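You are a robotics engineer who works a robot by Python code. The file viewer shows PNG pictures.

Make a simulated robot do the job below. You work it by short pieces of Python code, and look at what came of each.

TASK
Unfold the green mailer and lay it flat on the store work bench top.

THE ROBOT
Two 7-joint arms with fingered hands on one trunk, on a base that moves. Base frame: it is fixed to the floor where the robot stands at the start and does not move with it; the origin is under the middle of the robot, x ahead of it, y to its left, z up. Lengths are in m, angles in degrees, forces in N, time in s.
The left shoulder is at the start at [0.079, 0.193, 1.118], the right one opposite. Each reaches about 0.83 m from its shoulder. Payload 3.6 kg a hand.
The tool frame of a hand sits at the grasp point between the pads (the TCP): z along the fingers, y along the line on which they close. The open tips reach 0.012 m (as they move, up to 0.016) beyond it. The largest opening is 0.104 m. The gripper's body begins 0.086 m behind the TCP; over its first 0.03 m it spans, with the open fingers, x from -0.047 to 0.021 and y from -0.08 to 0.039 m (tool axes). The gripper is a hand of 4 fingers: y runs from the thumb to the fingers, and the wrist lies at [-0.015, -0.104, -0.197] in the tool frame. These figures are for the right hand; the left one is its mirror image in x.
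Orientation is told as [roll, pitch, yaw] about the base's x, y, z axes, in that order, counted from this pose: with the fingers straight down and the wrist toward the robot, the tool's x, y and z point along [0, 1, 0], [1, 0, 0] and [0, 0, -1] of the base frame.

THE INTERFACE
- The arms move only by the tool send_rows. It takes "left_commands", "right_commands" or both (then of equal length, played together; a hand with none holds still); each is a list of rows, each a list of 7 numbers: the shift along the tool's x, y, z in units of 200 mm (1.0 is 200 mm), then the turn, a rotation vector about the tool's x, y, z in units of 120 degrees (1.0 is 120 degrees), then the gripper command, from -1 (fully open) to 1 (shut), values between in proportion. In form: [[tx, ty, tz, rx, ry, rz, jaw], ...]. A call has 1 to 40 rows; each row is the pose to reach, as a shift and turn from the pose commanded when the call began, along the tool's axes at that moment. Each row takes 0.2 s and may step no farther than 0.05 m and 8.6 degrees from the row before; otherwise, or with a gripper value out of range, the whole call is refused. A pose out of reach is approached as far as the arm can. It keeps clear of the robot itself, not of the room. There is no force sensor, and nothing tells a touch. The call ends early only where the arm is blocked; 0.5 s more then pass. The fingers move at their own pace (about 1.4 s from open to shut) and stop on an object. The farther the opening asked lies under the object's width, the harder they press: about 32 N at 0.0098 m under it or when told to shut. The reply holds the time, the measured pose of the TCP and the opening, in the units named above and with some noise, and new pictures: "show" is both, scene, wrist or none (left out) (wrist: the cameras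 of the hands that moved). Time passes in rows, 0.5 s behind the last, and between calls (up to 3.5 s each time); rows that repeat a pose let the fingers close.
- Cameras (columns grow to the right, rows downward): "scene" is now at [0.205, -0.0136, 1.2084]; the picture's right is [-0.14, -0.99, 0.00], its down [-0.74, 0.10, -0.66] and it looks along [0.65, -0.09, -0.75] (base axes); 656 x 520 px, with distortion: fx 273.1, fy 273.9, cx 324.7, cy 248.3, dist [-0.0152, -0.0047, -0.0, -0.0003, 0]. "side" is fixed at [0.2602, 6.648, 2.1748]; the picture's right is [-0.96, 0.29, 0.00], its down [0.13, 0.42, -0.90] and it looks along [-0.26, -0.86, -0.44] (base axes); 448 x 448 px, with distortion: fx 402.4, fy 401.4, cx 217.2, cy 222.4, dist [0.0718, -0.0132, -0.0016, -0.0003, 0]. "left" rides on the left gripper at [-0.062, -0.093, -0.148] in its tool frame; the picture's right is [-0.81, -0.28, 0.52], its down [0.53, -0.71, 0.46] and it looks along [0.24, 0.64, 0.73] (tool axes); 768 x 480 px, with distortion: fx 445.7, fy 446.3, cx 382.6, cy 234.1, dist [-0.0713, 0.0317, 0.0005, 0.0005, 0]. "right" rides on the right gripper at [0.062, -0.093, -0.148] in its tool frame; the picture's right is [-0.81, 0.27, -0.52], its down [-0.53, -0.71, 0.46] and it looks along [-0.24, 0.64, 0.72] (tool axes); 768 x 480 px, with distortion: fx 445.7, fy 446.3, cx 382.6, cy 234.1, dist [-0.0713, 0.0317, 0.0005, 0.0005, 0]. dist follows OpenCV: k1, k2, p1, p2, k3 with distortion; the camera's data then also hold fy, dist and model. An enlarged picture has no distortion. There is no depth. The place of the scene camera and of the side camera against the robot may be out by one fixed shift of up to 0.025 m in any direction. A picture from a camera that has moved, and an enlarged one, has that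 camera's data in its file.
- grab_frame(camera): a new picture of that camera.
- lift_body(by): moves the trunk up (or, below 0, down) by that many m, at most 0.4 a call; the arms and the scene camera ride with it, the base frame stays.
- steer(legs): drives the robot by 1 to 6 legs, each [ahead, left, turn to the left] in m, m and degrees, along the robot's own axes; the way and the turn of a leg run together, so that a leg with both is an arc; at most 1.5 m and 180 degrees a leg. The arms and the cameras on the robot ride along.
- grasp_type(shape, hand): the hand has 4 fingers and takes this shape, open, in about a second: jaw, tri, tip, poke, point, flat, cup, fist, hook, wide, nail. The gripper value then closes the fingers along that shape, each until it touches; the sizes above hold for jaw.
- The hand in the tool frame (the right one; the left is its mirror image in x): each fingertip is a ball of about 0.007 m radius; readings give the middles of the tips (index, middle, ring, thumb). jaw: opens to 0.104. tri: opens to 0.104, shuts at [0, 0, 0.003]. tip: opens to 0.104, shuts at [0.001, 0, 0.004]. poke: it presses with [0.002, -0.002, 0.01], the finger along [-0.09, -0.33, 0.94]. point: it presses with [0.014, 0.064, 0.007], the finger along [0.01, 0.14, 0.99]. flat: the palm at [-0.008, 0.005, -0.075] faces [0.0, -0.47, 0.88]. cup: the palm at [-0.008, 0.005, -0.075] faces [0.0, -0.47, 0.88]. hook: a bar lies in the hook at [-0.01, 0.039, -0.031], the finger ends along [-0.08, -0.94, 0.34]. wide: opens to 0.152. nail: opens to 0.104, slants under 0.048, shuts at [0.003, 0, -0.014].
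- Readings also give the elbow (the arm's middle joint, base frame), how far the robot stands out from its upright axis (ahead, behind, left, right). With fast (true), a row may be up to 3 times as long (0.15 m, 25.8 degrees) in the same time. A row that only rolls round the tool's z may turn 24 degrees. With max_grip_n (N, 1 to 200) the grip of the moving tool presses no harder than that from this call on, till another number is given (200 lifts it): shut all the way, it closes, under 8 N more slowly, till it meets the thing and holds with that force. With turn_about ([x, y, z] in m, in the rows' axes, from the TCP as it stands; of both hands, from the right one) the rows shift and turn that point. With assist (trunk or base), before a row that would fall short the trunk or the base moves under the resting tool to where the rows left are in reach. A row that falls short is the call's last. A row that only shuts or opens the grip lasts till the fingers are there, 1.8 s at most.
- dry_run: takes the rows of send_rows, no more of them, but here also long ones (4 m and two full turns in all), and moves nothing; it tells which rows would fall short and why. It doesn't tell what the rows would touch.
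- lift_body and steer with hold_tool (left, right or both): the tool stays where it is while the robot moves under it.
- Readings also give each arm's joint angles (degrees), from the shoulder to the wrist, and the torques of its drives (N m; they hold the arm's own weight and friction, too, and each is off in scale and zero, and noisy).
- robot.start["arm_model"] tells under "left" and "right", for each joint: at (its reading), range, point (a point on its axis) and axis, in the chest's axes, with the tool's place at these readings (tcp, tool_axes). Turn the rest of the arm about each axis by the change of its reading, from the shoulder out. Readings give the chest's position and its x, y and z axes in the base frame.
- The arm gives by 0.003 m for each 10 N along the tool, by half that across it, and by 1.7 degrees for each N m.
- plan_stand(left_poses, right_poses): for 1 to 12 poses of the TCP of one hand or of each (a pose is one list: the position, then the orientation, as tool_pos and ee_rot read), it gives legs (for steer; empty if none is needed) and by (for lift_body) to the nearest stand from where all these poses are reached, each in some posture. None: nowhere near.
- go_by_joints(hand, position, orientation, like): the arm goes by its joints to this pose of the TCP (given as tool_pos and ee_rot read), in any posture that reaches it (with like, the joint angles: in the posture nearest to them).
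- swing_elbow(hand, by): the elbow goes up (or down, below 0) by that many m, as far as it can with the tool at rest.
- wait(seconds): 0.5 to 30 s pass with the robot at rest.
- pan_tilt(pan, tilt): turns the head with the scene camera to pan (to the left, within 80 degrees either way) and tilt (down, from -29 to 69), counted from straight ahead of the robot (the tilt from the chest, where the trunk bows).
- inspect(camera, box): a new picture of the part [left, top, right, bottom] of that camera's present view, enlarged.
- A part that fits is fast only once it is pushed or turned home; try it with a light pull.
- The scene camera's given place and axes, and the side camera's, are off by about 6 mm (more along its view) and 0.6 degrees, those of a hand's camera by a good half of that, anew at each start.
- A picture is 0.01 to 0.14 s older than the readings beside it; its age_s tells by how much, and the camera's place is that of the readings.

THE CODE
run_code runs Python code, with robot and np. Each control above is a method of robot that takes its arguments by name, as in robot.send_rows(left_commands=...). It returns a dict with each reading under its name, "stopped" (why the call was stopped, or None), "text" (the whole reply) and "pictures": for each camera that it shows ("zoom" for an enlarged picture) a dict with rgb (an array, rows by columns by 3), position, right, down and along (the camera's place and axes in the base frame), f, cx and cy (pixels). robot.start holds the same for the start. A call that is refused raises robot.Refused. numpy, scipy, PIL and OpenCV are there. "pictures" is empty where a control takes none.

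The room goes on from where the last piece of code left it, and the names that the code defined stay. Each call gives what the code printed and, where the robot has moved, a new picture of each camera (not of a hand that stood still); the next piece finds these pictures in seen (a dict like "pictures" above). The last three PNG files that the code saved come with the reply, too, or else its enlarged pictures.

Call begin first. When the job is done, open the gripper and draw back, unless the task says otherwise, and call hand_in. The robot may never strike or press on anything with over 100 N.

Request:
begin()

```text
The code runs in /workdir/runs/start0.
t: 0.0
left_tool_pos: [0.4696, 0.053, 1.0705]
left_ee_rot: [0.0, 0.0, 0.0]
left_finger_gap: 0.1035
left_shape: jaw
left_fingertips: [[-0.0062, 0.0583, 0.0026], [0.0109, 0.059, 0.0036], [0.028, 0.0595, -0.0001], [-0.0004, -0.0596, 0.0015]]
left_joint angles: [129.9, 32.8, -68.3, 121.1, 71.7, -106.2, 81.1]
left_joint torques: [13.88, -1.09, 6.41, -1.35, -0.64, 0.22, -0.02]
left_elbow: [0.353, 0.3396, 1.1656]
right_tool_pos: [0.357, -0.319, 1.1144]
right_ee_rot: [0.0, 0.0, 0.0]
right_finger_gap: 0.1037
right_shape: jaw
right_fingertips: [[0.0064, 0.0581, 0.0033], [-0.0111, 0.0588, 0.0035], [-0.0279, 0.0583, -0.0001], [0.0005, -0.0591, 0.0012]]
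right_joint angles: [77.9, 103.3, -5.5, 132.4, -77.6, 84.2, -140.0]
right_joint torques: [3.75, 10.7, 6.05, -3.07, -0.25, -0.49, 0.09]
right_elbow: [0.0467, -0.4957, 1.1874]
trunk travel left (down, up): [-0.35, 0.186]
robot x, y, heading: [-0.0032, -0.0002, -0.2]
stands out: [0.545, 0.273, 0.408, 0.571]
chest position: [0.0628, 0.0002, 1.1279]
chest axes: [[0.8515, 0.0, -0.5243], [0.0, 1.0, 0.0], [0.5243, 0.0, 0.8515]]
head pan, tilt: [-7.9, 48.7]
at 0 s; pictures: scene, right, left, side
```

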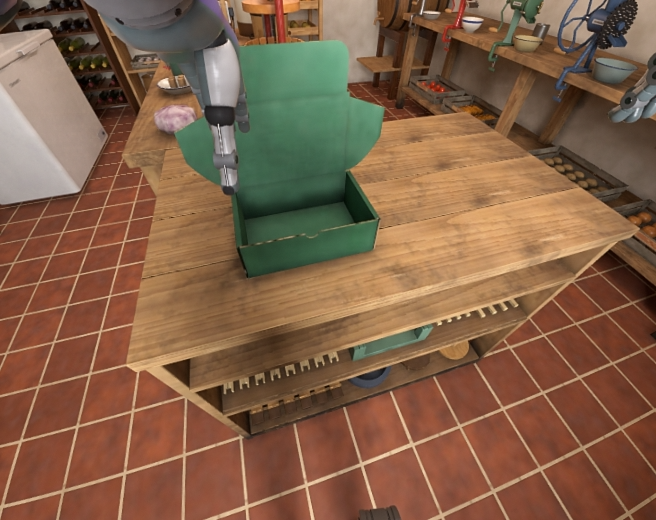

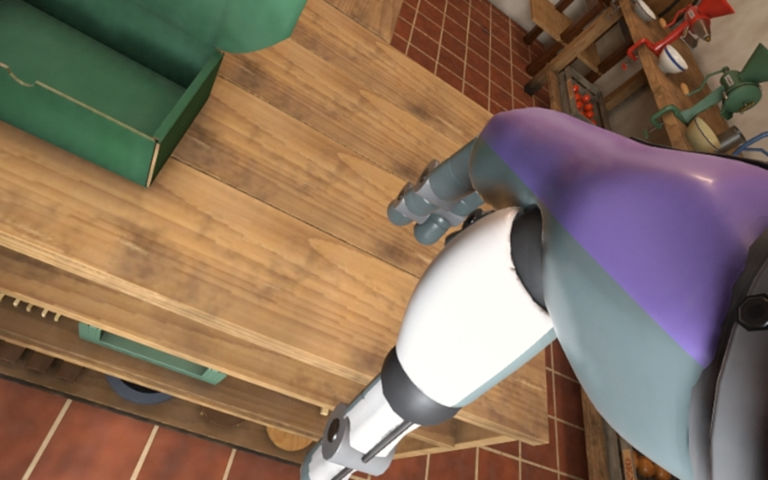

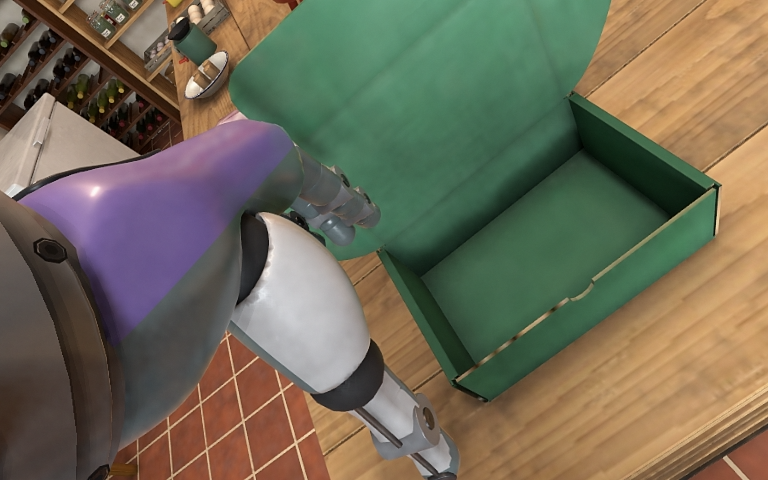

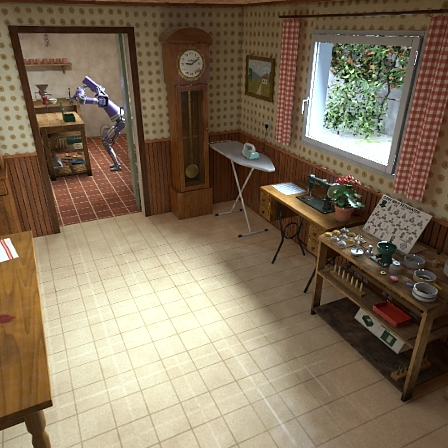

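```python
print(robot.start.keys())
print(robot.start['arm_model'])
r=robot.inspect(camera='scene', box=[160,30,400,290])
from PIL import Image
Image.fromarray(r['pictures']['zoom']['rgb']).save('a.png')
r=robot.inspect(camera='left', box=[370,80,740,420])
Image.fromarray(r['pictures']['zoom']['rgb']).save('b.png')
r=robot.inspect(camera='right', box=[0,0,320,200])
Image.fromarray(r['pictures']['zoom']['rgb']).save('c.png')
print({k:v for k,v in r['pictures']['zoom'].items() if k!='rgb'})
print({k:v for k,v in robot.start['pictures']['scene'].items() if k!='rgb'})
```

```text
dict_keys(['stopped', 'text', 't', 'left_tool_pos', 'left_ee_rot', 'left_finger_gap', 'left_shape', 'left_fingertips', 'left_joint angles', 'left_joint torques', 'left_elbow', 'right_tool_pos', 'right_ee_rot', 'right_finger_gap', 'right_shape', 'right_fingertips', 'right_joint angles', 'right_joint torques', 'right_elbow', 'trunk travel left (down, up)', 'robot x, y, heading', 'stands out', 'chest position', 'chest axes', 'head pan, tilt', 'pictures', 'arm_model'])
{'left': {'at': [129.92, 32.81, -68.25, 121.1, 71.66, -106.24, 81.1], 'range': [[-66.0, 170.0], [-23.0, 147.0], [-147.0, 147.0], [2.0, 144.0], [-164.0, 164.0], [-115.0, 115.0], [-172.0, 172.0]], 'point': [[0.02, 0.1246, 0.0], [0.02, 0.1926, 0.0], [0.0803, 0.2433, 0.0505], [0.2255, 0.3389, 0.186], [0.2248, 0.2533, 0.2308], [0.1844, 0.0675, 0.2781], [0.2356, 0.0675, 0.258]], 'axis': [[0.0, -1.0, 0.0], [-0.6417, 0.0, 0.767], [-0.6446, -0.5418, -0.5393], [0.75, -0.3114, -0.5836], [0.206, 0.9483, -0.2413], [-0.3607, -0.1556, -0.9196], [-0.9309, 0.0002, 0.3652]], 'slides': [False, False, False, False, False, False, False], 'tcp': [0.3767, 0.0525, 0.1647], 'tool_axes': [[-0.0001, 1.0, -0.0008], [0.8519, 0.0005, 0.5237], [0.5237, -0.0007, -0.8519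]]}, 'right': {'at': [77.95, 103.3, -5.5, 132.36, -77.56, 84.15, -140.0], 'range': [[-66.0, 170.0], [-23.0, 147.0], [-147.0, 147.0], [2.0, 144.0], [-164.0, 164.0], [-115.0, 115.0], [-172.0, 172.0]], 'point': [[0.02, -0.1246, 0.0], [0.02, -0.1926, 0.0], [-0.0011, -0.2837, 0.0045], [-0.0415, -0.4969, 0.0428], [-0.0061, -0.4594, 0.1246], [0.0669, -0.3341, 0.2563], [0.1181, -0.3341, 0.2362]], 'axis': [[0.0, -1.0, 0.0], [-0.2088, 0.0, -0.978], [-0.225, -0.9732, 0.048], [-0.9273, 0.229, 0.296], [0.3726, 0.6394, 0.6726], [-0.2342, 0.7661, -0.5986], [0.9312, 0.0, -0.3644]], 'slides': [False, False, False, False, False, False, False], 'tcp': [0.2592, -0.3191, 0.1431], 'tool_axes': [[0.0, 1.0, 0.0001], [0.8515, -0.0001, 0.5244], [0.5244, 0.0001, -0.8515]]}}
{'position': array([ 0.2651, -0.2565,  1.2618]), 'right': array([ 0.2747, -0.8102,  0.5177]), 'down': array([-0.7136, -0.5327, -0.455 ]), 'along': array([ 0.6444, -0.2444, -0.7245]), 'f': 1016.6, 'cx': 910.9, 'cy': 557.3, 'age_s': 0.105}
{'position': array([ 0.205 , -0.0136,  1.2084]), 'right': array([-0.1379, -0.9904,  0.    ]), 'down': array([-0.7439,  0.1036, -0.6602]), 'along': array([ 0.6539, -0.0911, -0.751 ]), 'f': 273.1, 'cx': 324.7, 'cy': 248.3, 'fy': 273.9, 'dist': array([-0.0152, -0.0047, -0.    , -0.0003,  0.    ]), 'model': 'radial', 'age_s': 0.083}
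at 0 s; pictures: a.png, b.png, c.png
```

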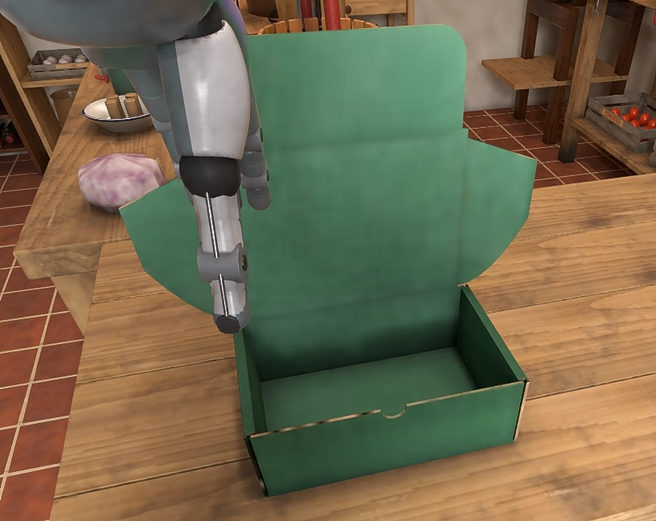

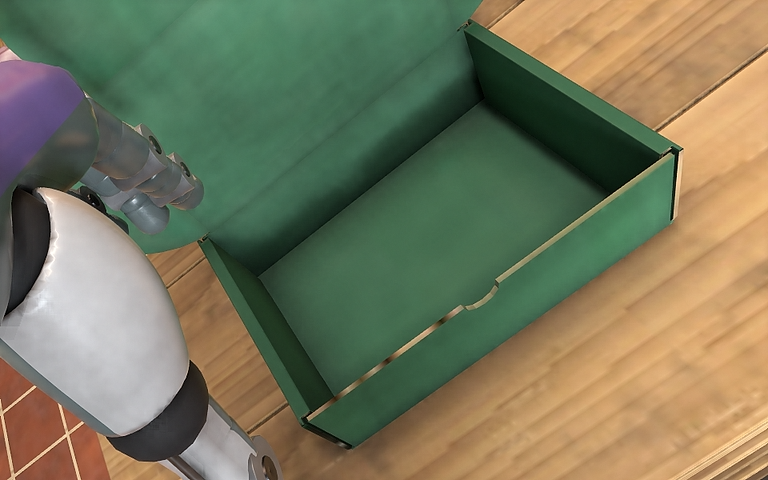

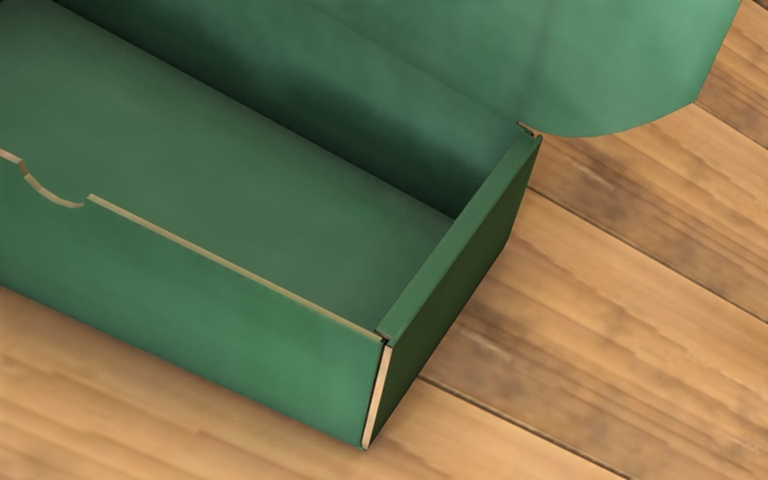

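```python
import cv2
from scipy.spatial.transform import Rotation as Rot
np.set_printoptions(precision=4, suppress=True, linewidth=150)
def ray(p,u,v):
    fx=p['f']; fy=p.get('fy',fx)
    if 'dist' in p:
        K=np.array([[fx,0,p['cx']],[0,fy,p['cy']],[0,0,1.]])
        x,y=cv2.undistortPoints(np.array([[[u,v]]],float),K,np.array(p['dist'],float))[0,0]
    else:
        x=(u-p['cx'])/fx; y=(v-p['cy'])/fy
    d=np.array(p['right'])*x+np.array(p['down'])*y+np.array(p['along'])
    return np.array(p['position'],float), d/np.linalg.norm(d)
def proj(p,X):
    X=np.atleast_2d(np.array(X,float))-p['position']
    c=np.stack([X@p['right'],X@p['down'],X@p['along']],1)
    fx=p['f']; fy=p.get('fy',fx)
    K=np.array([[fx,0,p['cx']],[0,fy,p['cy']],[0,0,1.]])
    d=np.array(p.get('dist',np.zeros(5)),float)
    return cv2.projectPoints(c,np.zeros(3),np.zeros(3),K,d)[0][:,0]
def tri(obs):
    A=np.zeros((3,3));b=np.zeros(3);R=[]
    for p,u,v in obs:
        o,d=ray(p,u,v);M=np.eye(3)-np.outer(d,d);A+=M;b+=M@o;R.append((o,d))
    X=np.linalg.solve(A,b)
    return X,[round(float(np.linalg.norm(np.cross(X-o,d))),4) for o,d in R]
def onz(p,u,v,z):
    o,d=ray(p,u,v);return o+d*(z-o[2])/d[2]
P0=robot.start['pictures'];S,L,R=P0['scene'],P0['left'],P0['right']
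for n,o in dict(FRt=[(S,379.5,218),(L,718,186),(R,157,142)],FRb=[(S,374,250),(L,716,236),(R,149,186)],FLt=[(S,238,247),(L,453,383)],FLb=[(S,247,277),(L,487,402)],BRt=[(S,349,171),(L,572,92),(R,222,53)],notch=[(S,313,237),(L,582,296),(R,25,84)]).items():
    print(n,*tri(o))
```

```text
FRt [ 0.5253 -0.1435  0.9036] [0.0059, 0.0047, 0.0014]
FRb [ 0.5261 -0.1451  0.8254] [0.0066, 0.0041, 0.0033]
FLt [0.4961 0.0839 0.8996] [0.0051, 0.0051]
FLb [0.4963 0.0862 0.8211] [0.0043, 0.0043]
BRt [ 0.6766 -0.1231  0.9007] [0.0067, 0.0038, 0.0039]
notch [ 0.5091 -0.0299  0.8933] [0.0073, 0.0059, 0.0019]
at 0 s; pictures: none, as the robot has not moved
```

```python
for n,(u,v) in dict(FL=(127,365),FR=(638,228),BR=(467,112),BL=(165,150),Lmid=(155,200),b1=(384,122)).items():
    print(n,onz(S,u,v,0.822))
print(tri([(S,384,107),(R,306,0)]))
print(tri([(S,175,135),(L,229,88)]))
r=robot.inspect(camera='side', box=[20,50,150,180])
Image.fromarray(r['pictures']['zoom']['rgb']).save('a.png')
r=robot.inspect(camera='scene', box=[100,50,300,250])
Image.fromarray(r['pictures']['zoom']['rgb']).save('b.png')
r=robot.inspect(camera='left', box=[620,130,748,250])
Image.fromarray(r['pictures']['zoom']['rgb']).save('c.png')
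```

```text
FL [0.3668 0.24   0.822 ]
FR [ 0.507  -0.7156  0.822 ]
BR [ 1.0853 -0.6259  0.822 ]
BL [0.9627 0.3298 0.822 ]
Lmid [0.7368 0.2974 0.822 ]
b1 [ 1.0454 -0.3219  0.822 ]
(array([ 0.6738, -0.1804,  1.0208]), [0.002, 0.002])
(array([-1.2462, -0.5902,  1.8716]), [0.0008, 0.0008])
at 0 s; pictures: a.png, b.png, c.png
```

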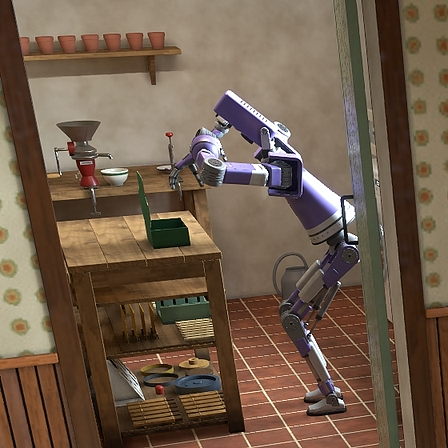

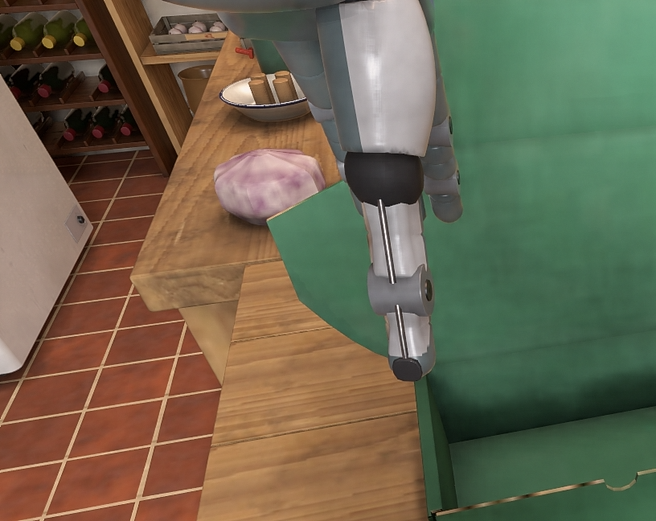

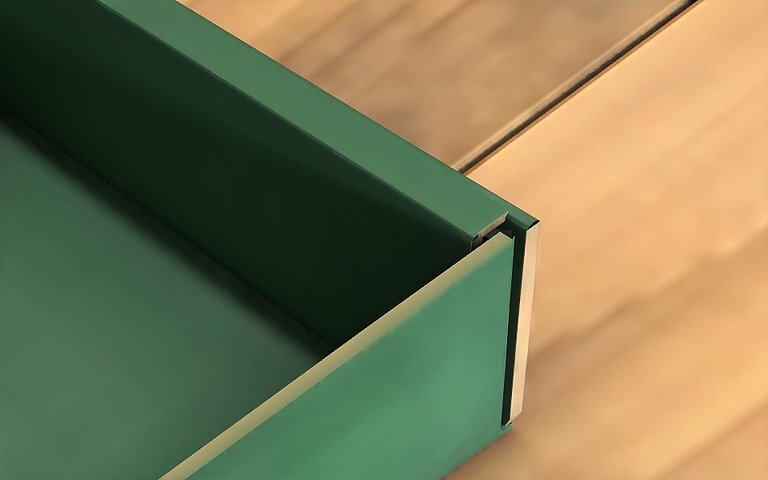

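```python
R0=np.array([[0,1,0],[1,0,0],[0,0,-1.]]).T
def e2R(e): return Rot.from_euler('xyz',e,degrees=True).as_matrix()@R0
def R2e(R): return Rot.from_matrix(R@R0.T).as_euler('xyz',degrees=True)
last=robot.start
CMD={h:[np.array(last[h+'_tool_pos'],float),e2R(last[h+'_ee_rot']),-1.0] for h in('left','right')}
def sync(h,r=None):
    r=r or last
    CMD[h][0]=np.array(r[h+'_tool_pos'],float);CMD[h][1]=e2R(r[h+'_ee_rot'])
def interp(h,wps,dp=0.03,da=7.0):
    p,Rm,j=CMD[h];out=[]
    for w in wps:
        p2=p if w[0] is None else np.array(w[0],float)
        R2=Rm if w[1] is None else (np.array(w[1],float) if np.ndim(w[1])==2 else e2R(w[1]))
        j2=j if len(w)<3 or w[2] is None else w[2]
        rv=Rot.from_matrix(Rm.T@R2).as_rotvec()
        n=max(1,int(np.ceil(np.linalg.norm(p2-p)/dp-1e-6)),int(np.ceil(np.degrees(np.linalg.norm(rv))/da-1e-6)))
        for i in range(1,n+1):
            t=i/n;out.append((p+(p2-p)*t,Rm@Rot.from_rotvec(rv*t).as_matrix(),j2))
        p,Rm,j=p2,R2,j2
    return out
def torows(h,poses):
    p,Rm,_=CMD[h]
    return [[float(x) for x in list(Rm.T@(q-p)/0.2)+list(np.degrees(Rot.from_matrix(Rm.T@Q).as_rotvec())/120)+[j]] for q,Q,j in poses]
def status(hs=('left','right')):
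    for h in hs:
        e=np.array(last[h+'_tool_pos'])-CMD[h][0]
        ae=np.degrees(Rot.from_matrix(e2R(last[h+'_ee_rot'])@CMD[h][1].T).as_rotvec())
        print(h,'pos',last[h+'_tool_pos'],'rot',last[h+'_ee_rot'],'gap',last[h+'_finger_gap'],'err mm',np.round(e*1000,1),'deg',np.round(ae,1),'\n   q',last[h+'_joint angles'],'tq',last[h+'_joint torques'],'elbow',last[h+'_elbow'])
def mv(left=None,right=None,dp=0.03,da=7.0,dry=False,quiet=False,**kw):
    global last
    T={h:interp(h,w,dp,da) for h,w in(('left',left),('right',right)) if w is not None}
    n=max(len(t) for t in T.values())
    for h in T: T[h]+= [T[h][-1]]*(n-len(T[h]))
    if dry:
        idx=sorted(set(np.linspace(0,n-1,min(n,40)).round().astype(int)))
        r=robot.dry_run(**{h+'_commands':torows(h,[T[h][i] for i in idx]) for h in T});print(r['text']);return r
    for s in range(0,n,40):
        r=robot.send_rows(**{h+'_commands':torows(h,T[h][s:s+40]) for h in T},**kw)
        last=r
        for h in T: CMD[h]=list(T[h][s:s+40][-1])
        if r['stopped']:
            print('STOPPED',r['stopped']);print(r['text']);status(T.keys())
            for h in T: sync(h)
            return r
    if not quiet: status(T.keys())
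    return r
def save(p,name,gain=1.0,gamma=1.0):
    a=p['rgb'].astype(float)/255
    Image.fromarray((np.clip((a*gain)**gamma,0,1)*255).astype(np.uint8)).save(name)
def zoom(cam,box,name,gamma=1.0):
    p=robot.inspect(camera=cam,box=[int(b) for b in box])['pictures']['zoom'];save(p,name,1,gamma);return p
z1=zoom('left',[560,80,730,240],'a.png',0.55)
z2=zoom('left',[360,230,520,410],'b.png',0.55)
z3=zoom('right',[150,20,250,120],'c.png',0.55)
```

```text
at 0 s; pictures: a.png, b.png, c.png
```

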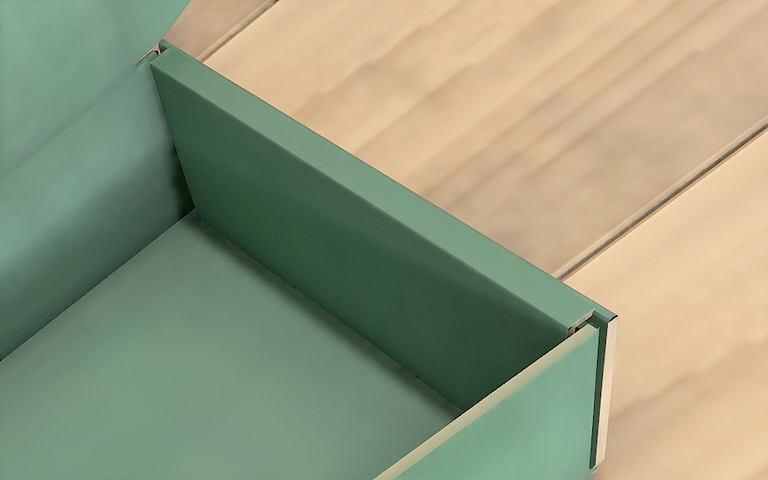

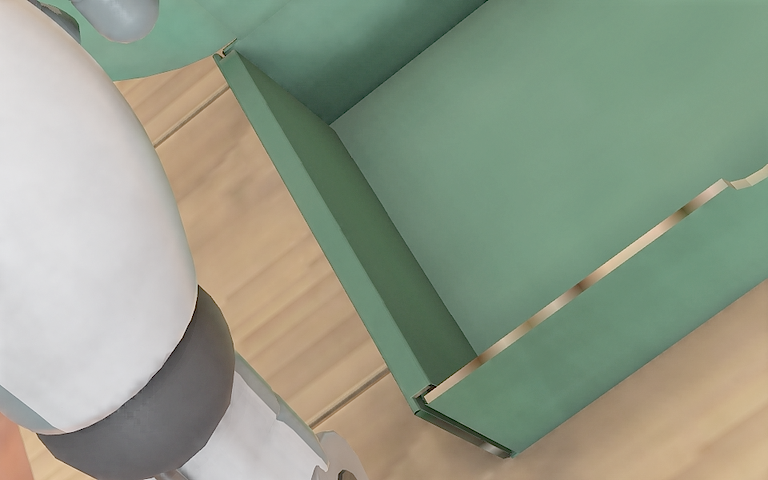

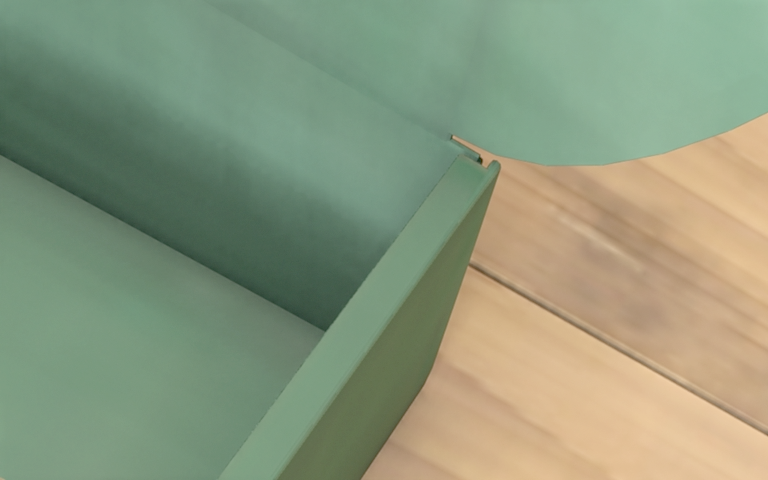

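```python
z1=zoom('left',[570,140,690,225],'a.png',0.5)
z2=zoom('left',[410,260,490,380],'b.png',0.5)
z3=zoom('right',[110,120,190,195],'c.png',0.55)
```

```text
at 0 s; pictures: a.png, b.png, c.png
```

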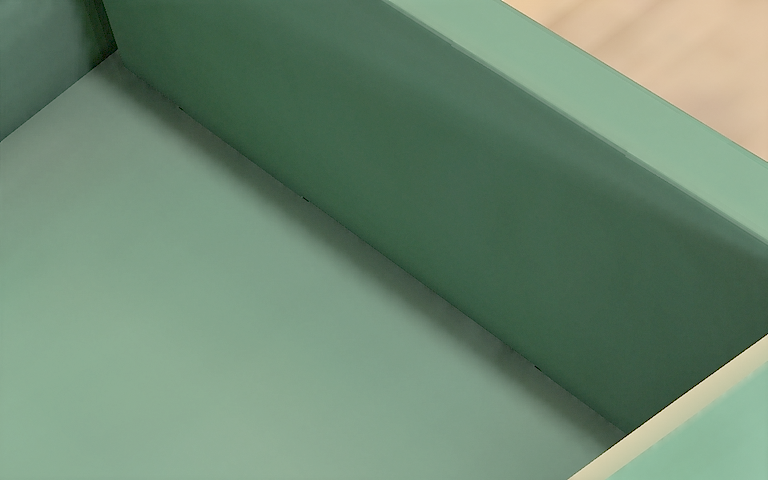

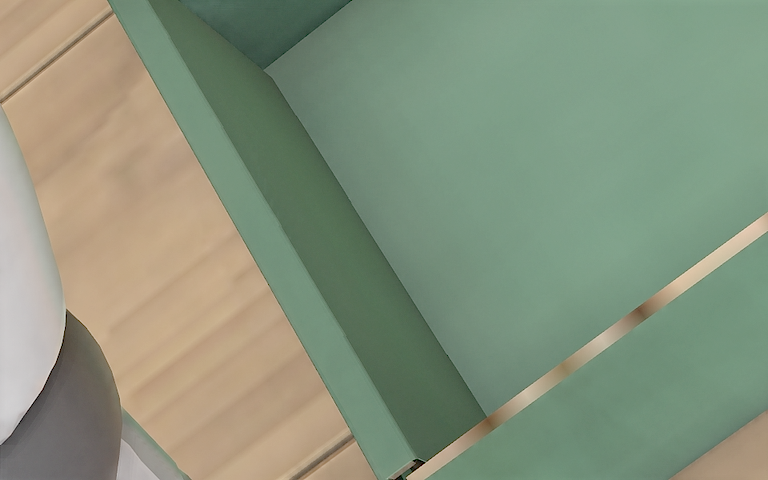

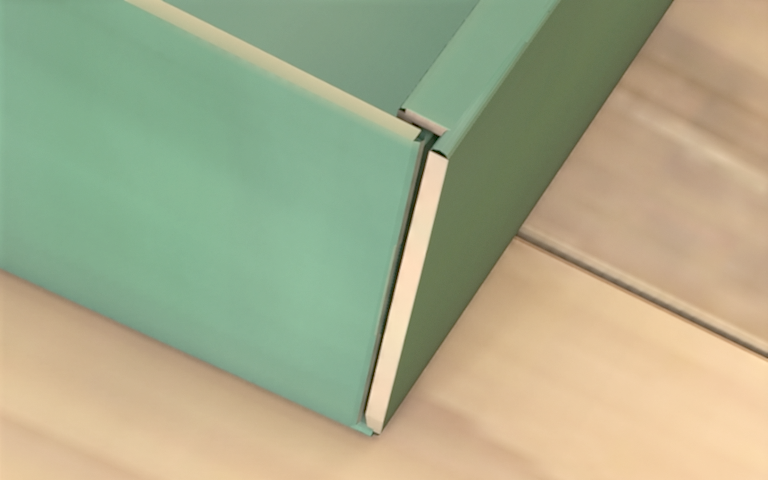

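```python
VIEWS=[]
def grab(cams=('scene','left','right')):
    out={}
    for c in cams:
        r=robot.grab_frame(camera=c);p=r['pictures'][c];out[c]=p
        VIEWS.append((c,p))
    return out
for c in('scene','left','right'): VIEWS.append((c,P0[c]))
mv(left=[([0.50,0.19,1.03],[0,0,-35])],right=[([0.50,-0.23,1.03],[0,0,45])],dry=True)
mv(left=[([0.50,0.19,1.03],[0,0,-35])],right=[([0.50,-0.23,1.03],[0,0,45])])
g=grab()
```

```text
right hand would fall short: row 7 (row 7: joint 7 at its end (1 is at the shoulder); short by 0.03 m and 8.0 degrees; another posture of the arm reaches the last pose; with assist the robot looks for a place from which the rows are in reach)
left fingertips at the last pose, as now bent (base frame): [[0.544, 0.151, 1.027], [0.554, 0.165, 1.026], [0.565, 0.178, 1.03], [0.451, 0.223, 1.028]]
right fingertips at the last pose, as now bent (base frame): [[0.538, -0.185, 1.027], [0.55, -0.196, 1.026], [0.562, -0.208, 1.03], [0.459, -0.272, 1.028]]
left pos [0.4978, 0.1874, 1.0315] rot [0.1, -0.2, -34.7] gap 0.1035 err mm [-2.2 -2.6  1.5] deg [-0.  -0.2  0.3] 
   q [117.7, 63.3, -62.6, 116.7, 87.0, -76.8, 19.0] tq [11.69, -0.82, 6.7, -0.6, -0.29, 0.72, 0.03] elbow [0.2398, 0.4595, 1.1156]
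right pos [0.4774, -0.2428, 1.0416] rot [0.6, -0.7, 36.9] gap 0.1036 err mm [-22.6 -12.8  11.6] deg [ 0.9 -0.1 -8.1] 
   q [103.3, 69.7, -43.1, 115.8, -87.4, 81.9, -172.3] tq [11.18, 5.13, 7.84, -0.63, 0.03, -0.62, 0.16] elbow [0.2043, -0.4781, 1.093]
at 3 s; pictures: scene, right, left, side
```

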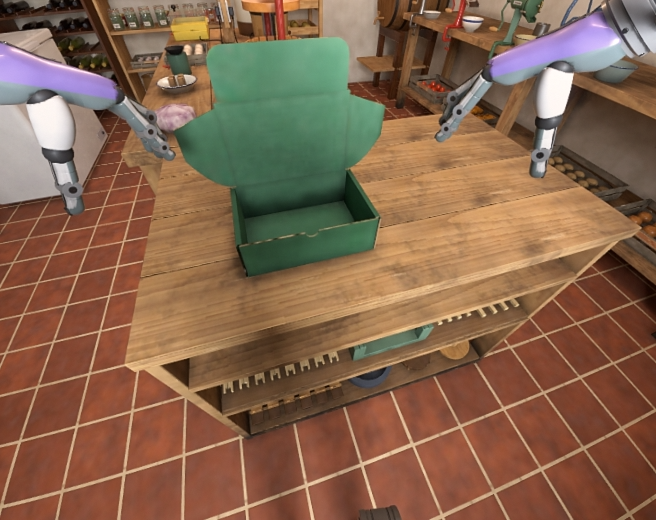

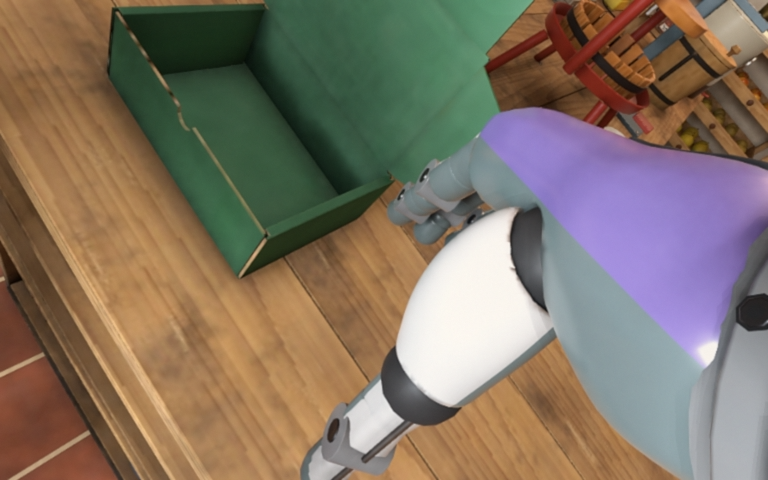

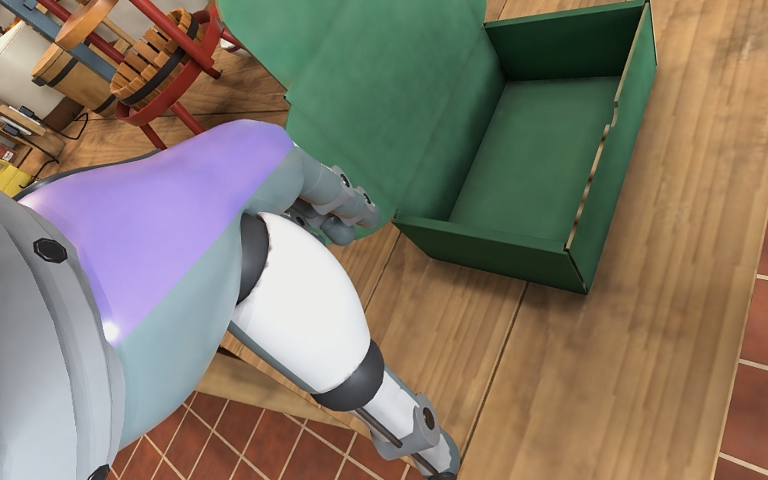

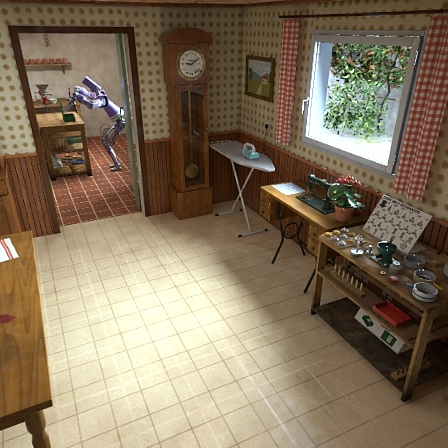

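```python
print(last['text'])
AM=robot.start['arm_model']
def fk(h,q,r=None,allp=False):
    r=r or last
    m=AM[h];Rm=np.eye(3);t=np.zeros(3);pts=[];axs=[]
    for i in range(7):
        a=np.array(m['axis'][i]);p=np.array(m['point'][i])
        pts.append(Rm@p+t);axs.append(Rm@a)
        Ri=Rot.from_rotvec(a/np.linalg.norm(a)*np.radians(q[i]-m['at'][i])).as_matrix()
        t=Rm@(p-Ri@p)+t;Rm=Rm@Ri
    C=np.array(r['chest axes']).T;c=np.array(r['chest position'])
    P=C@(Rm@np.array(m['tcp'])+t)+c;Q=C@Rm@np.array(m['tool_axes']).T
    if allp: return P,Q,np.array(pts)@C.T+c,np.array(axs)@C.T
    return P,Q
for h in('left','right'):
    P,Q=fk(h,last[h+'_joint angles']);print(P,R2e(Q))
print(fk('right',[103.3,69.7,-43.1,115.8,92.6,-81.9,7.7])[0],R2e(fk('right',[103.3,69.7,-43.1,115.8,92.6,-81.9,7.7])[1]))
sync('left');sync('right')
```

```text
t: 2.8
left_tool_pos: [0.4978, 0.1874, 1.0315]
left_ee_rot: [0.1, -0.2, -34.7]
left_finger_gap: 0.1035
left_shape: jaw
left_fingertips: [[-0.0062, 0.0583, 0.0026], [0.0109, 0.059, 0.0036], [0.028, 0.0595, -0.0001], [-0.0004, -0.0596, 0.0015]]
left_joint angles: [117.7, 63.3, -62.6, 116.7, 87.0, -76.8, 19.0]
left_joint torques: [11.69, -0.82, 6.7, -0.6, -0.29, 0.72, 0.03]
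left_elbow: [0.2398, 0.4595, 1.1156]
right_tool_pos: [0.4774, -0.2428, 1.0416]
right_ee_rot: [0.6, -0.7, 36.9]
right_finger_gap: 0.1036
right_shape: jaw
right_fingertips: [[0.0064, 0.0581, 0.0033], [-0.0111, 0.0588, 0.0035], [-0.0279, 0.0583, -0.0001], [0.0005, -0.0591, 0.0012]]
right_joint angles: [103.3, 69.7, -43.1, 115.8, -87.4, 81.9, -172.3]
right_joint torques: [11.18, 5.13, 7.84, -0.63, 0.03, -0.62, 0.16]
right_elbow: [0.2043, -0.4781, 1.093]
right hand out of reach, approached as far as the arm can: row 7 (row 7: joint 7 at its end (1 is at the shoulder); short by 0.03 m and 8.0 degrees)
left joints allow a turn about the tool's z of: [170.0, -170.0]
right joints allow a turn about the tool's z of: [280.0, 0.0]
trunk travel left (down, up): [-0.35, 0.186]
robot x, y, heading: [-0.0032, -0.0002, -0.2]
stands out: [0.576, 0.274, 0.533, 0.553]
chest position: [0.0622, -0.0006, 1.1241]
chest axes: [[0.8495, 0.0, -0.5275], [0.0, 1.0, 0.0], [0.5275, 0.0, 0.8495]]
head pan, tilt: [-7.9, 48.7]
[0.4977 0.1872 1.0301] [  0.1448  -0.168  -34.7419]
[ 0.4772 -0.2443  1.0411] [ 0.4583 -0.582  36.9148]
[ 0.4774 -0.2444  1.0413] [ 0.4572 -0.5887 36.9086]
at 3 s; pictures: none, as the robot has not moved
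```

```python
def mv(left=None,right=None,dp=0.03,da=7.0,dry=False,quiet=False,**kw):
    global last
    T={h:interp(h,w,dp,da) for h,w in(('left',left),('right',right)) if w is not None}
    n=max(len(t) for t in T.values())
    for h in T: T[h]+= [T[h][-1]]*(n-len(T[h]))
    if dry:
        idx=sorted(set(np.linspace(0,n-1,min(n,40)).round().astype(int)))
        r=robot.dry_run(**{h+'_commands':torows(h,[T[h][i] for i in idx]) for h in T});print(r['text']);return 'fall short' not in r['text']
    for s in range(0,n,40):
        r=robot.send_rows(**{h+'_commands':torows(h,T[h][s:s+40]) for h in T},**kw)
        last=r
        for h in T: CMD[h]=list(T[h][s:s+40][-1])
        extra=[l for l in r['text'].split('\n') if not l.startswith(('t:','left_','right_','trunk travel','robot x','stands out','chest ','head pan')) and 'joints allow' not in l]
        if extra: print('NOTE',extra)
        if r['stopped'] or 'out of reach' in r['text'] or 'short by' in r['text']:
            print('STOPPED',r['stopped']);status(T.keys())
            for h in T: sync(h)
            raise RuntimeError('move fell short')
    if not quiet: status(T.keys())
    return r
def gbj(h,pos,e,like=None):
    global last
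    kw={} if like is None else dict(like=[float(x) for x in like])
    last=robot.go_by_joints(hand=h,position=[float(x) for x in pos],orientation=[float(x) for x in e],**kw)
    print(last['stopped']);CMD[h][0]=np.array(pos,float);CMD[h][1]=e2R(e);status([h])
mv(right=[([0.42,-0.40,1.10],[0,0,20])])
g=grab(['right'])
gbj('right',[0.42,-0.40,1.10],[0,0,30],like=[95,80,-35,110,92,-75,8])
g=grab(['right'])
```

```text
NOTE ['right hand out of reach, approached as far as the arm can: row 2 (row 2: joint 7 at its end (1 is at the shoulder); short by 0.027 m and 2.0 degrees)']
STOPPED None
right pos [0.4649, -0.2722, 1.0531] rot [0.3, -0.9, 33.8] gap 0.1036 err mm [ 44.9 127.8 -46.9] deg [ 0.7 -0.7 13.8] 
   q [86.5, 66.9, -19.6, 116.4, -90.7, 91.6, -172.6] tq [11.51, 7.84, 6.69, -0.98, 0.02, -0.52, 0.14] elbow [0.2055, -0.4725, 1.0645]
Traceback (most recent call last):
  File "code8", line 27, in <module>
    mv(right=[([0.42,-0.40,1.10],[0,0,20])])
    ~~^^^^^^^^^^^^^^^^^^^^^^^^^^^^^^^^^^^^^^
  File "code8", line 19, in mv
    raise RuntimeError('move fell short')
RuntimeError: move fell short
at 4 s; pictures: scene, right, side
```

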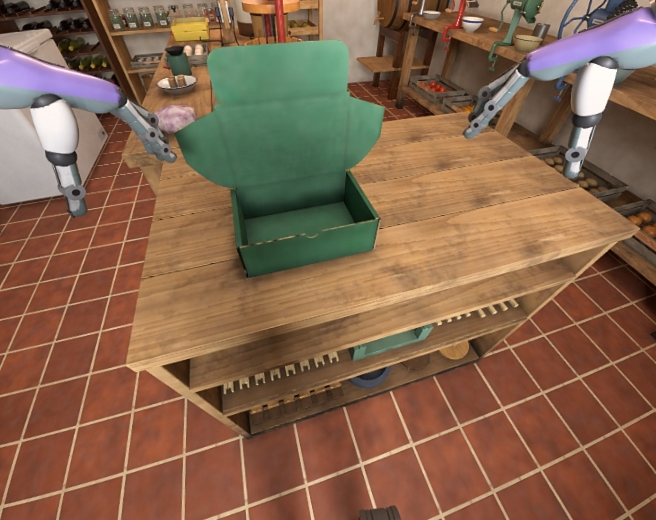

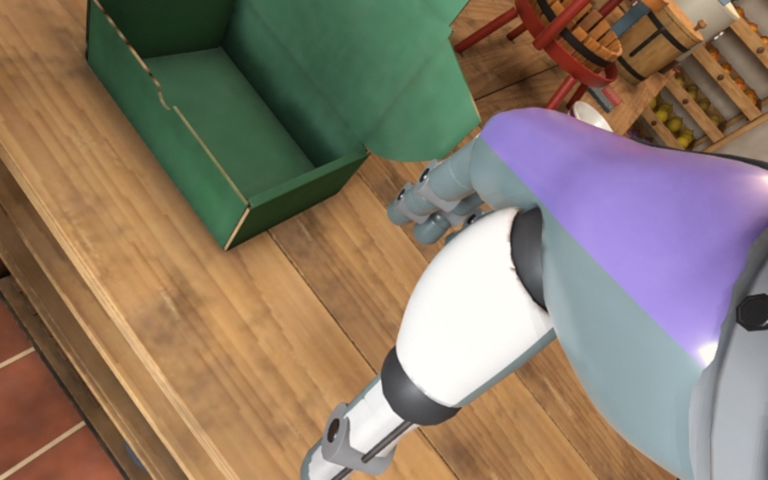

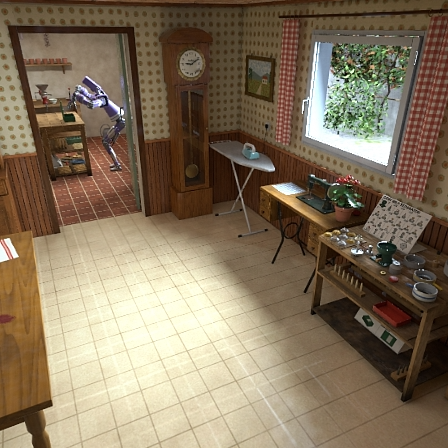

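```python
mv(right=[(None,[0,0,5]),([0.40,-0.38,1.10],[0,0,-5])])
g=grab(['right'])
gbj('right',[0.40,-0.40,1.10],[0,0,20],like=[90,85,-25,115,95,-80,20])
g=grab(['right'])
```

```text
right pos [0.4031, -0.3816, 1.0978] rot [0.0, 0.2, -5.3] gap 0.1036 err mm [ 3.1 -1.6 -2.2] deg [ 0.   0.2 -0.3] 
   q [82.7, 97.4, -16.6, 121.9, -87.8, 86.1, -145.8] tq [5.73, 10.44, 6.94, -2.0, -0.25, -0.43, 0.12] elbow [0.0736, -0.5024, 1.1582]
None
right pos [0.3981, -0.3998, 1.1003] rot [-0.2, -0.1, 20.1] gap 0.1036 err mm [-1.9  0.2  0.3] deg [-0.2 -0.2  0.1] 
   q [87.0, 101.6, -26.6, 111.3, 109.7, -77.4, -2.5] tq [4.75, 10.63, 7.75, -1.98, 0.17, 0.34, 0.08] elbow [0.0529, -0.4998, 1.172]
at 11 s; pictures: scene, right, side
```

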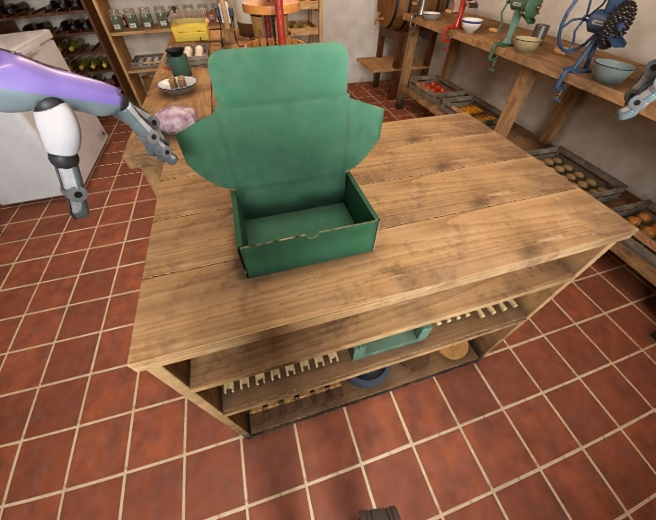

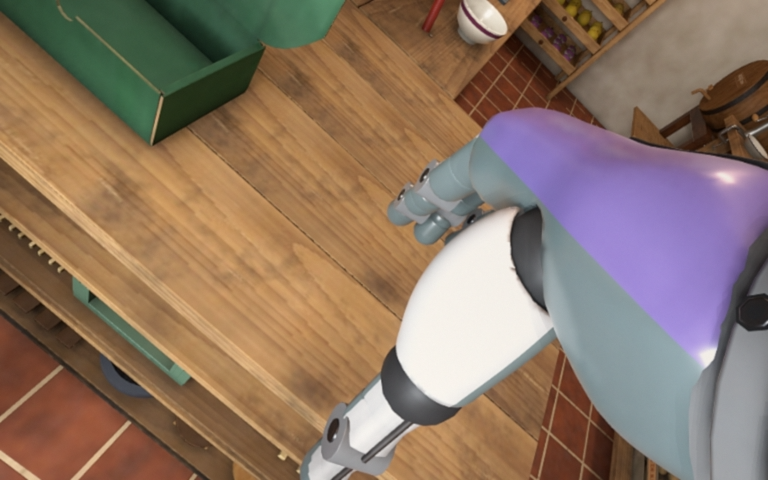

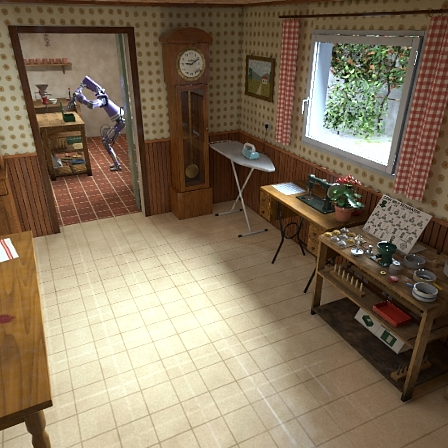

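```python
def wait(s=0.5):
    global last
    last=robot.wait(seconds=s);return last
VIEWS=[]
wait(1);status();g=grab()
seq=[(([0.48,0.17,0.98],[0,0,-10]),([0.50,-0.25,0.98],[0,0,45])),
     (([0.56,0.22,0.97],[0,0,-70]),([0.57,-0.27,0.97],[0,0,85])),
     (([0.46,0.16,1.0],[-10,20,-25]),([0.48,-0.20,1.0],[10,20,25])),
     (([0.45,0.14,0.97],[0,-15,-20]),([0.47,-0.18,0.97],[0,-15,25]))]
for a,b in seq:
    mv(left=[a],right=[b],quiet=True);wait(1);status();g=grab()
```

```text
left pos [0.4976, 0.1873, 1.0314] rot [0.1, -0.3, -34.7] gap 0.1035 err mm [-0.2 -0.1 -0.1] deg [-0.1 -0.1 -0. ] 
   q [116.7, 63.5, -63.0, 116.9, 86.4, -76.0, 19.0] tq [11.98, -0.42, 6.98, -0.5, -0.19, 0.71, -0.02] elbow [0.2423, 0.4596, 1.1201]
right pos [0.3983, -0.3997, 1.1] rot [-0.1, 0.0, 20.1] gap 0.1036 err mm [-1.7  0.3  0. ] deg [-0.1 -0.   0.1] 
   q [86.9, 101.6, -26.5, 111.3, 109.7, -77.5, -2.5] tq [4.74, 10.85, 7.57, -1.64, 0.2, 0.35, 0.09] elbow [0.0529, -0.4998, 1.172]
left pos [0.4803, 0.1721, 0.9787] rot [-0.2, 0.0, -10.1] gap 0.1034 err mm [ 0.3  2.1 -1.3] deg [-0.2  0.  -0.1] 
   q [113.3, 61.5, -67.7, 129.8, 65.8, -83.4, 56.2] tq [11.65, 0.13, 6.7, -0.39, -0.56, 0.47, -0.01] elbow [0.2497, 0.4545, 1.1029]
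right pos [0.4991, -0.2483, 0.9806] rot [0.2, 0.2, 44.9] gap 0.1036 err mm [-0.9  1.7  0.6] deg [ 0.   0.3 -0.1] 
   q [85.2, 64.0, -31.8, 110.8, 88.1, -81.3, -6.6] tq [12.58, 8.41, 7.79, -0.14, 0.22, 0.38, 0.1] elbow [0.2145, -0.4665, 1.0468]
left pos [0.5639, 0.2207, 0.9681] rot [-0.4, 0.2, -70.4] gap 0.1034 err mm [ 3.9  0.7 -1.9] deg [ 0.1  0.4 -0.4] 
   q [109.6, 53.3, -62.8, 84.1, 105.5, -78.9, -41.2] tq [15.27, 1.36, 7.19, 1.06, 0.45, 0.54, -0.03] elbow [0.2831, 0.4284, 1.0862]
right pos [0.5692, -0.2702, 0.9706] rot [-0.2, 0.1, 84.9] gap 0.1036 err mm [-0.8 -0.2  0.6] deg [-0.1 -0.2 -0.1] 
   q [100.5, 43.8, -38.0, 68.1, 95.6, -102.2, -62.7] tq [18.18, 4.03, 6.43, 1.23, 0.62, 0.1, 0.04] elbow [0.3086, -0.3972, 1.0559]
left pos [0.4605, 0.1647, 0.9994] rot [-9.9, 20.1, -25.3] gap 0.1034 err mm [ 0.5  4.7 -0.6] deg [ 0.1  0.1 -0.3] 
   q [120.6, 55.4, -70.1, 111.2, 94.5, -89.1, 36.0] tq [13.39, -0.65, 7.04, -0.33, -0.05, 0.48, -0.03] elbow [0.2799, 0.4341, 1.1226]
right pos [0.4802, -0.2021, 0.9983] rot [10.0, 20.1, 25.0] gap 0.1036 err mm [ 0.2 -2.1 -1.7] deg [-0.   0.1 -0. ] 
   q [100.6, 50.3, -42.7, 105.6, 84.9, -103.9, 28.1] tq [15.25, 3.82, 7.31, 0.05, 0.14, 0.18, 0.0] elbow [0.2829, -0.4195, 1.0583]
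left pos [0.4521, 0.1427, 0.9694] rot [-0.5, -13.0, -20.4] gap 0.1034 err mm [ 2.1  2.7 -0.6] deg [ 0.2  2.  -0.5] 
   q [112.4, 69.9, -74.6, 143.8, 52.1, -67.2, 59.8] tq [9.5, 0.11, 6.23, -0.22, -0.63, 0.54, -0.02] elbow [0.2155, 0.475, 1.1025]
right pos [0.4684, -0.1785, 0.9706] rot [-0.1, -14.9, 25.1] gap 0.1036 err mm [-1.6  1.5  0.6] deg [-0.1  0.   0.1] 
   q [75.8, 71.3, -34.8, 138.6, 58.9, -64.4, 37.8] tq [9.54, 8.35, 7.44, -0.28, -0.23, 0.4, 0.07] elbow [0.177, -0.4846, 1.05]
at 25 s; pictures: scene, right, left, side
```

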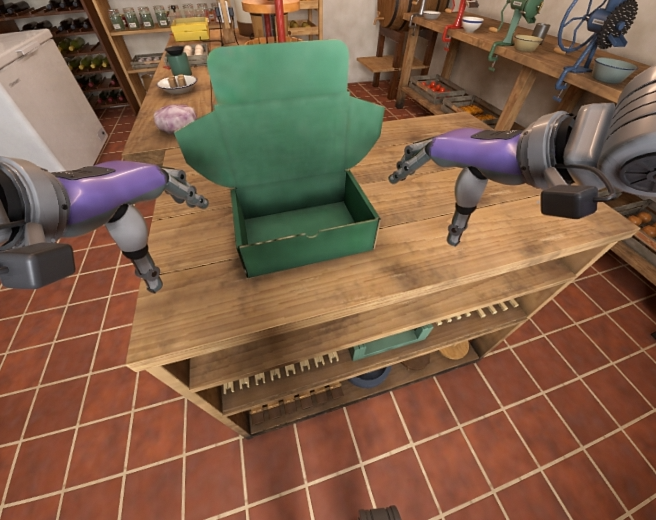

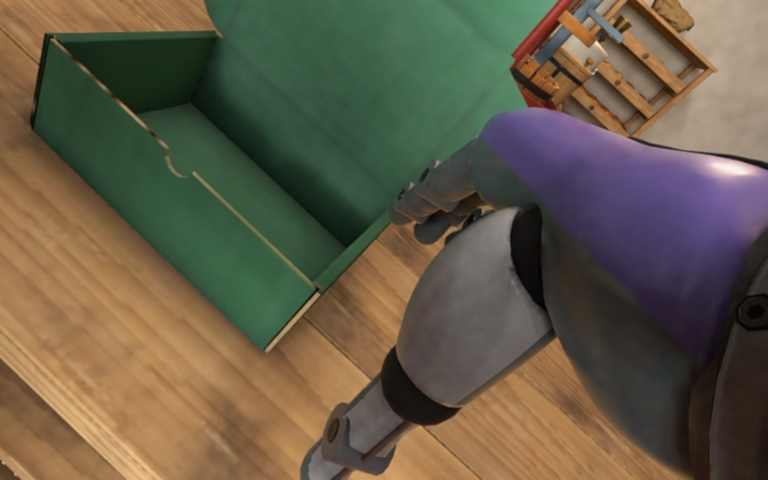

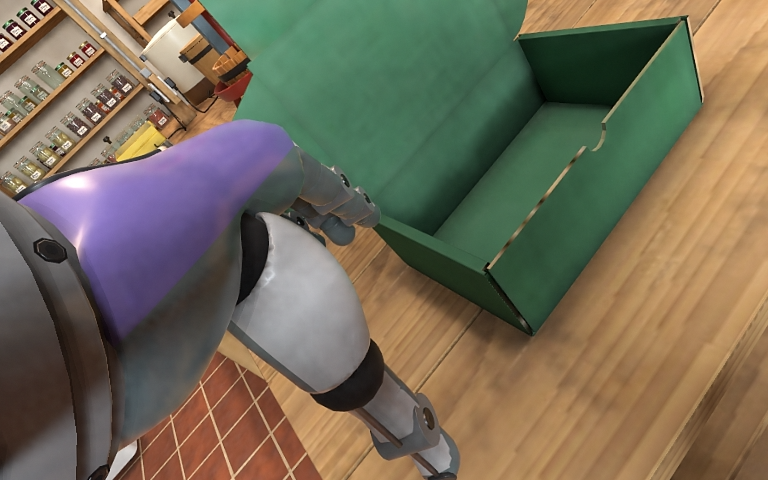

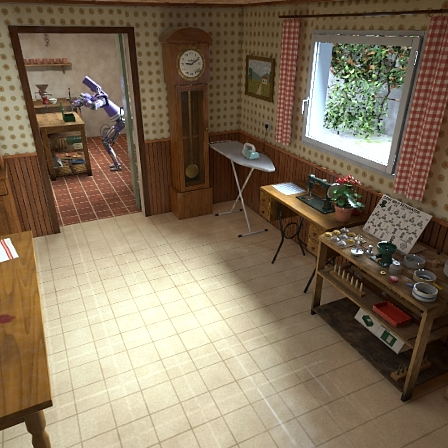

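```python
from scipy.optimize import least_squares
def ortho(p,z,x0=0.36,x1=1.1,y0=-0.72,y1=0.34,res=0.001):
    xs=np.arange(x1,x0,-res);ys=np.arange(y1,y0,-res)
    X,Y=np.meshgrid(xs,ys,indexing='ij');W=np.stack([X.ravel(),Y.ravel(),np.full(X.size,z)],1)
    uv=fproj(p,W).reshape(X.shape+(2,)).astype(np.float32)
    return cv2.remap(p['rgb'],uv[...,0],uv[...,1],cv2.INTER_LINEAR),uv,X,Y
def fproj(p,W):
    Xc=W-p['position'];zc=Xc@p['along'];x=Xc@p['right']/zc;y=Xc@p['down']/zc
    k1,k2,p1,p2,k3=p.get('dist',np.zeros(5));r2=x*x+y*y;s=1+k1*r2+k2*r2*r2
    u=p['f']*(x*s+2*p1*x*y+p2*(r2+2*x*x))+p['cx'];v=p.get('fy',p['f'])*(y*s+p1*(r2+2*y*y)+2*p2*x*y)+p['cy']
    bad=(zc<0.01)|(r2>3);u[bad]=-99;v[bad]=-99
    return np.stack([u,v],1)
from matplotlib.path import Path
```

```text
Traceback (most recent call last):
  File "code11", line 14, in <module>
    from matplotlib.path import Path
ModuleNotFoundError: No module named 'matplotlib'
at 25 s; pictures: none, as the robot has not moved
```

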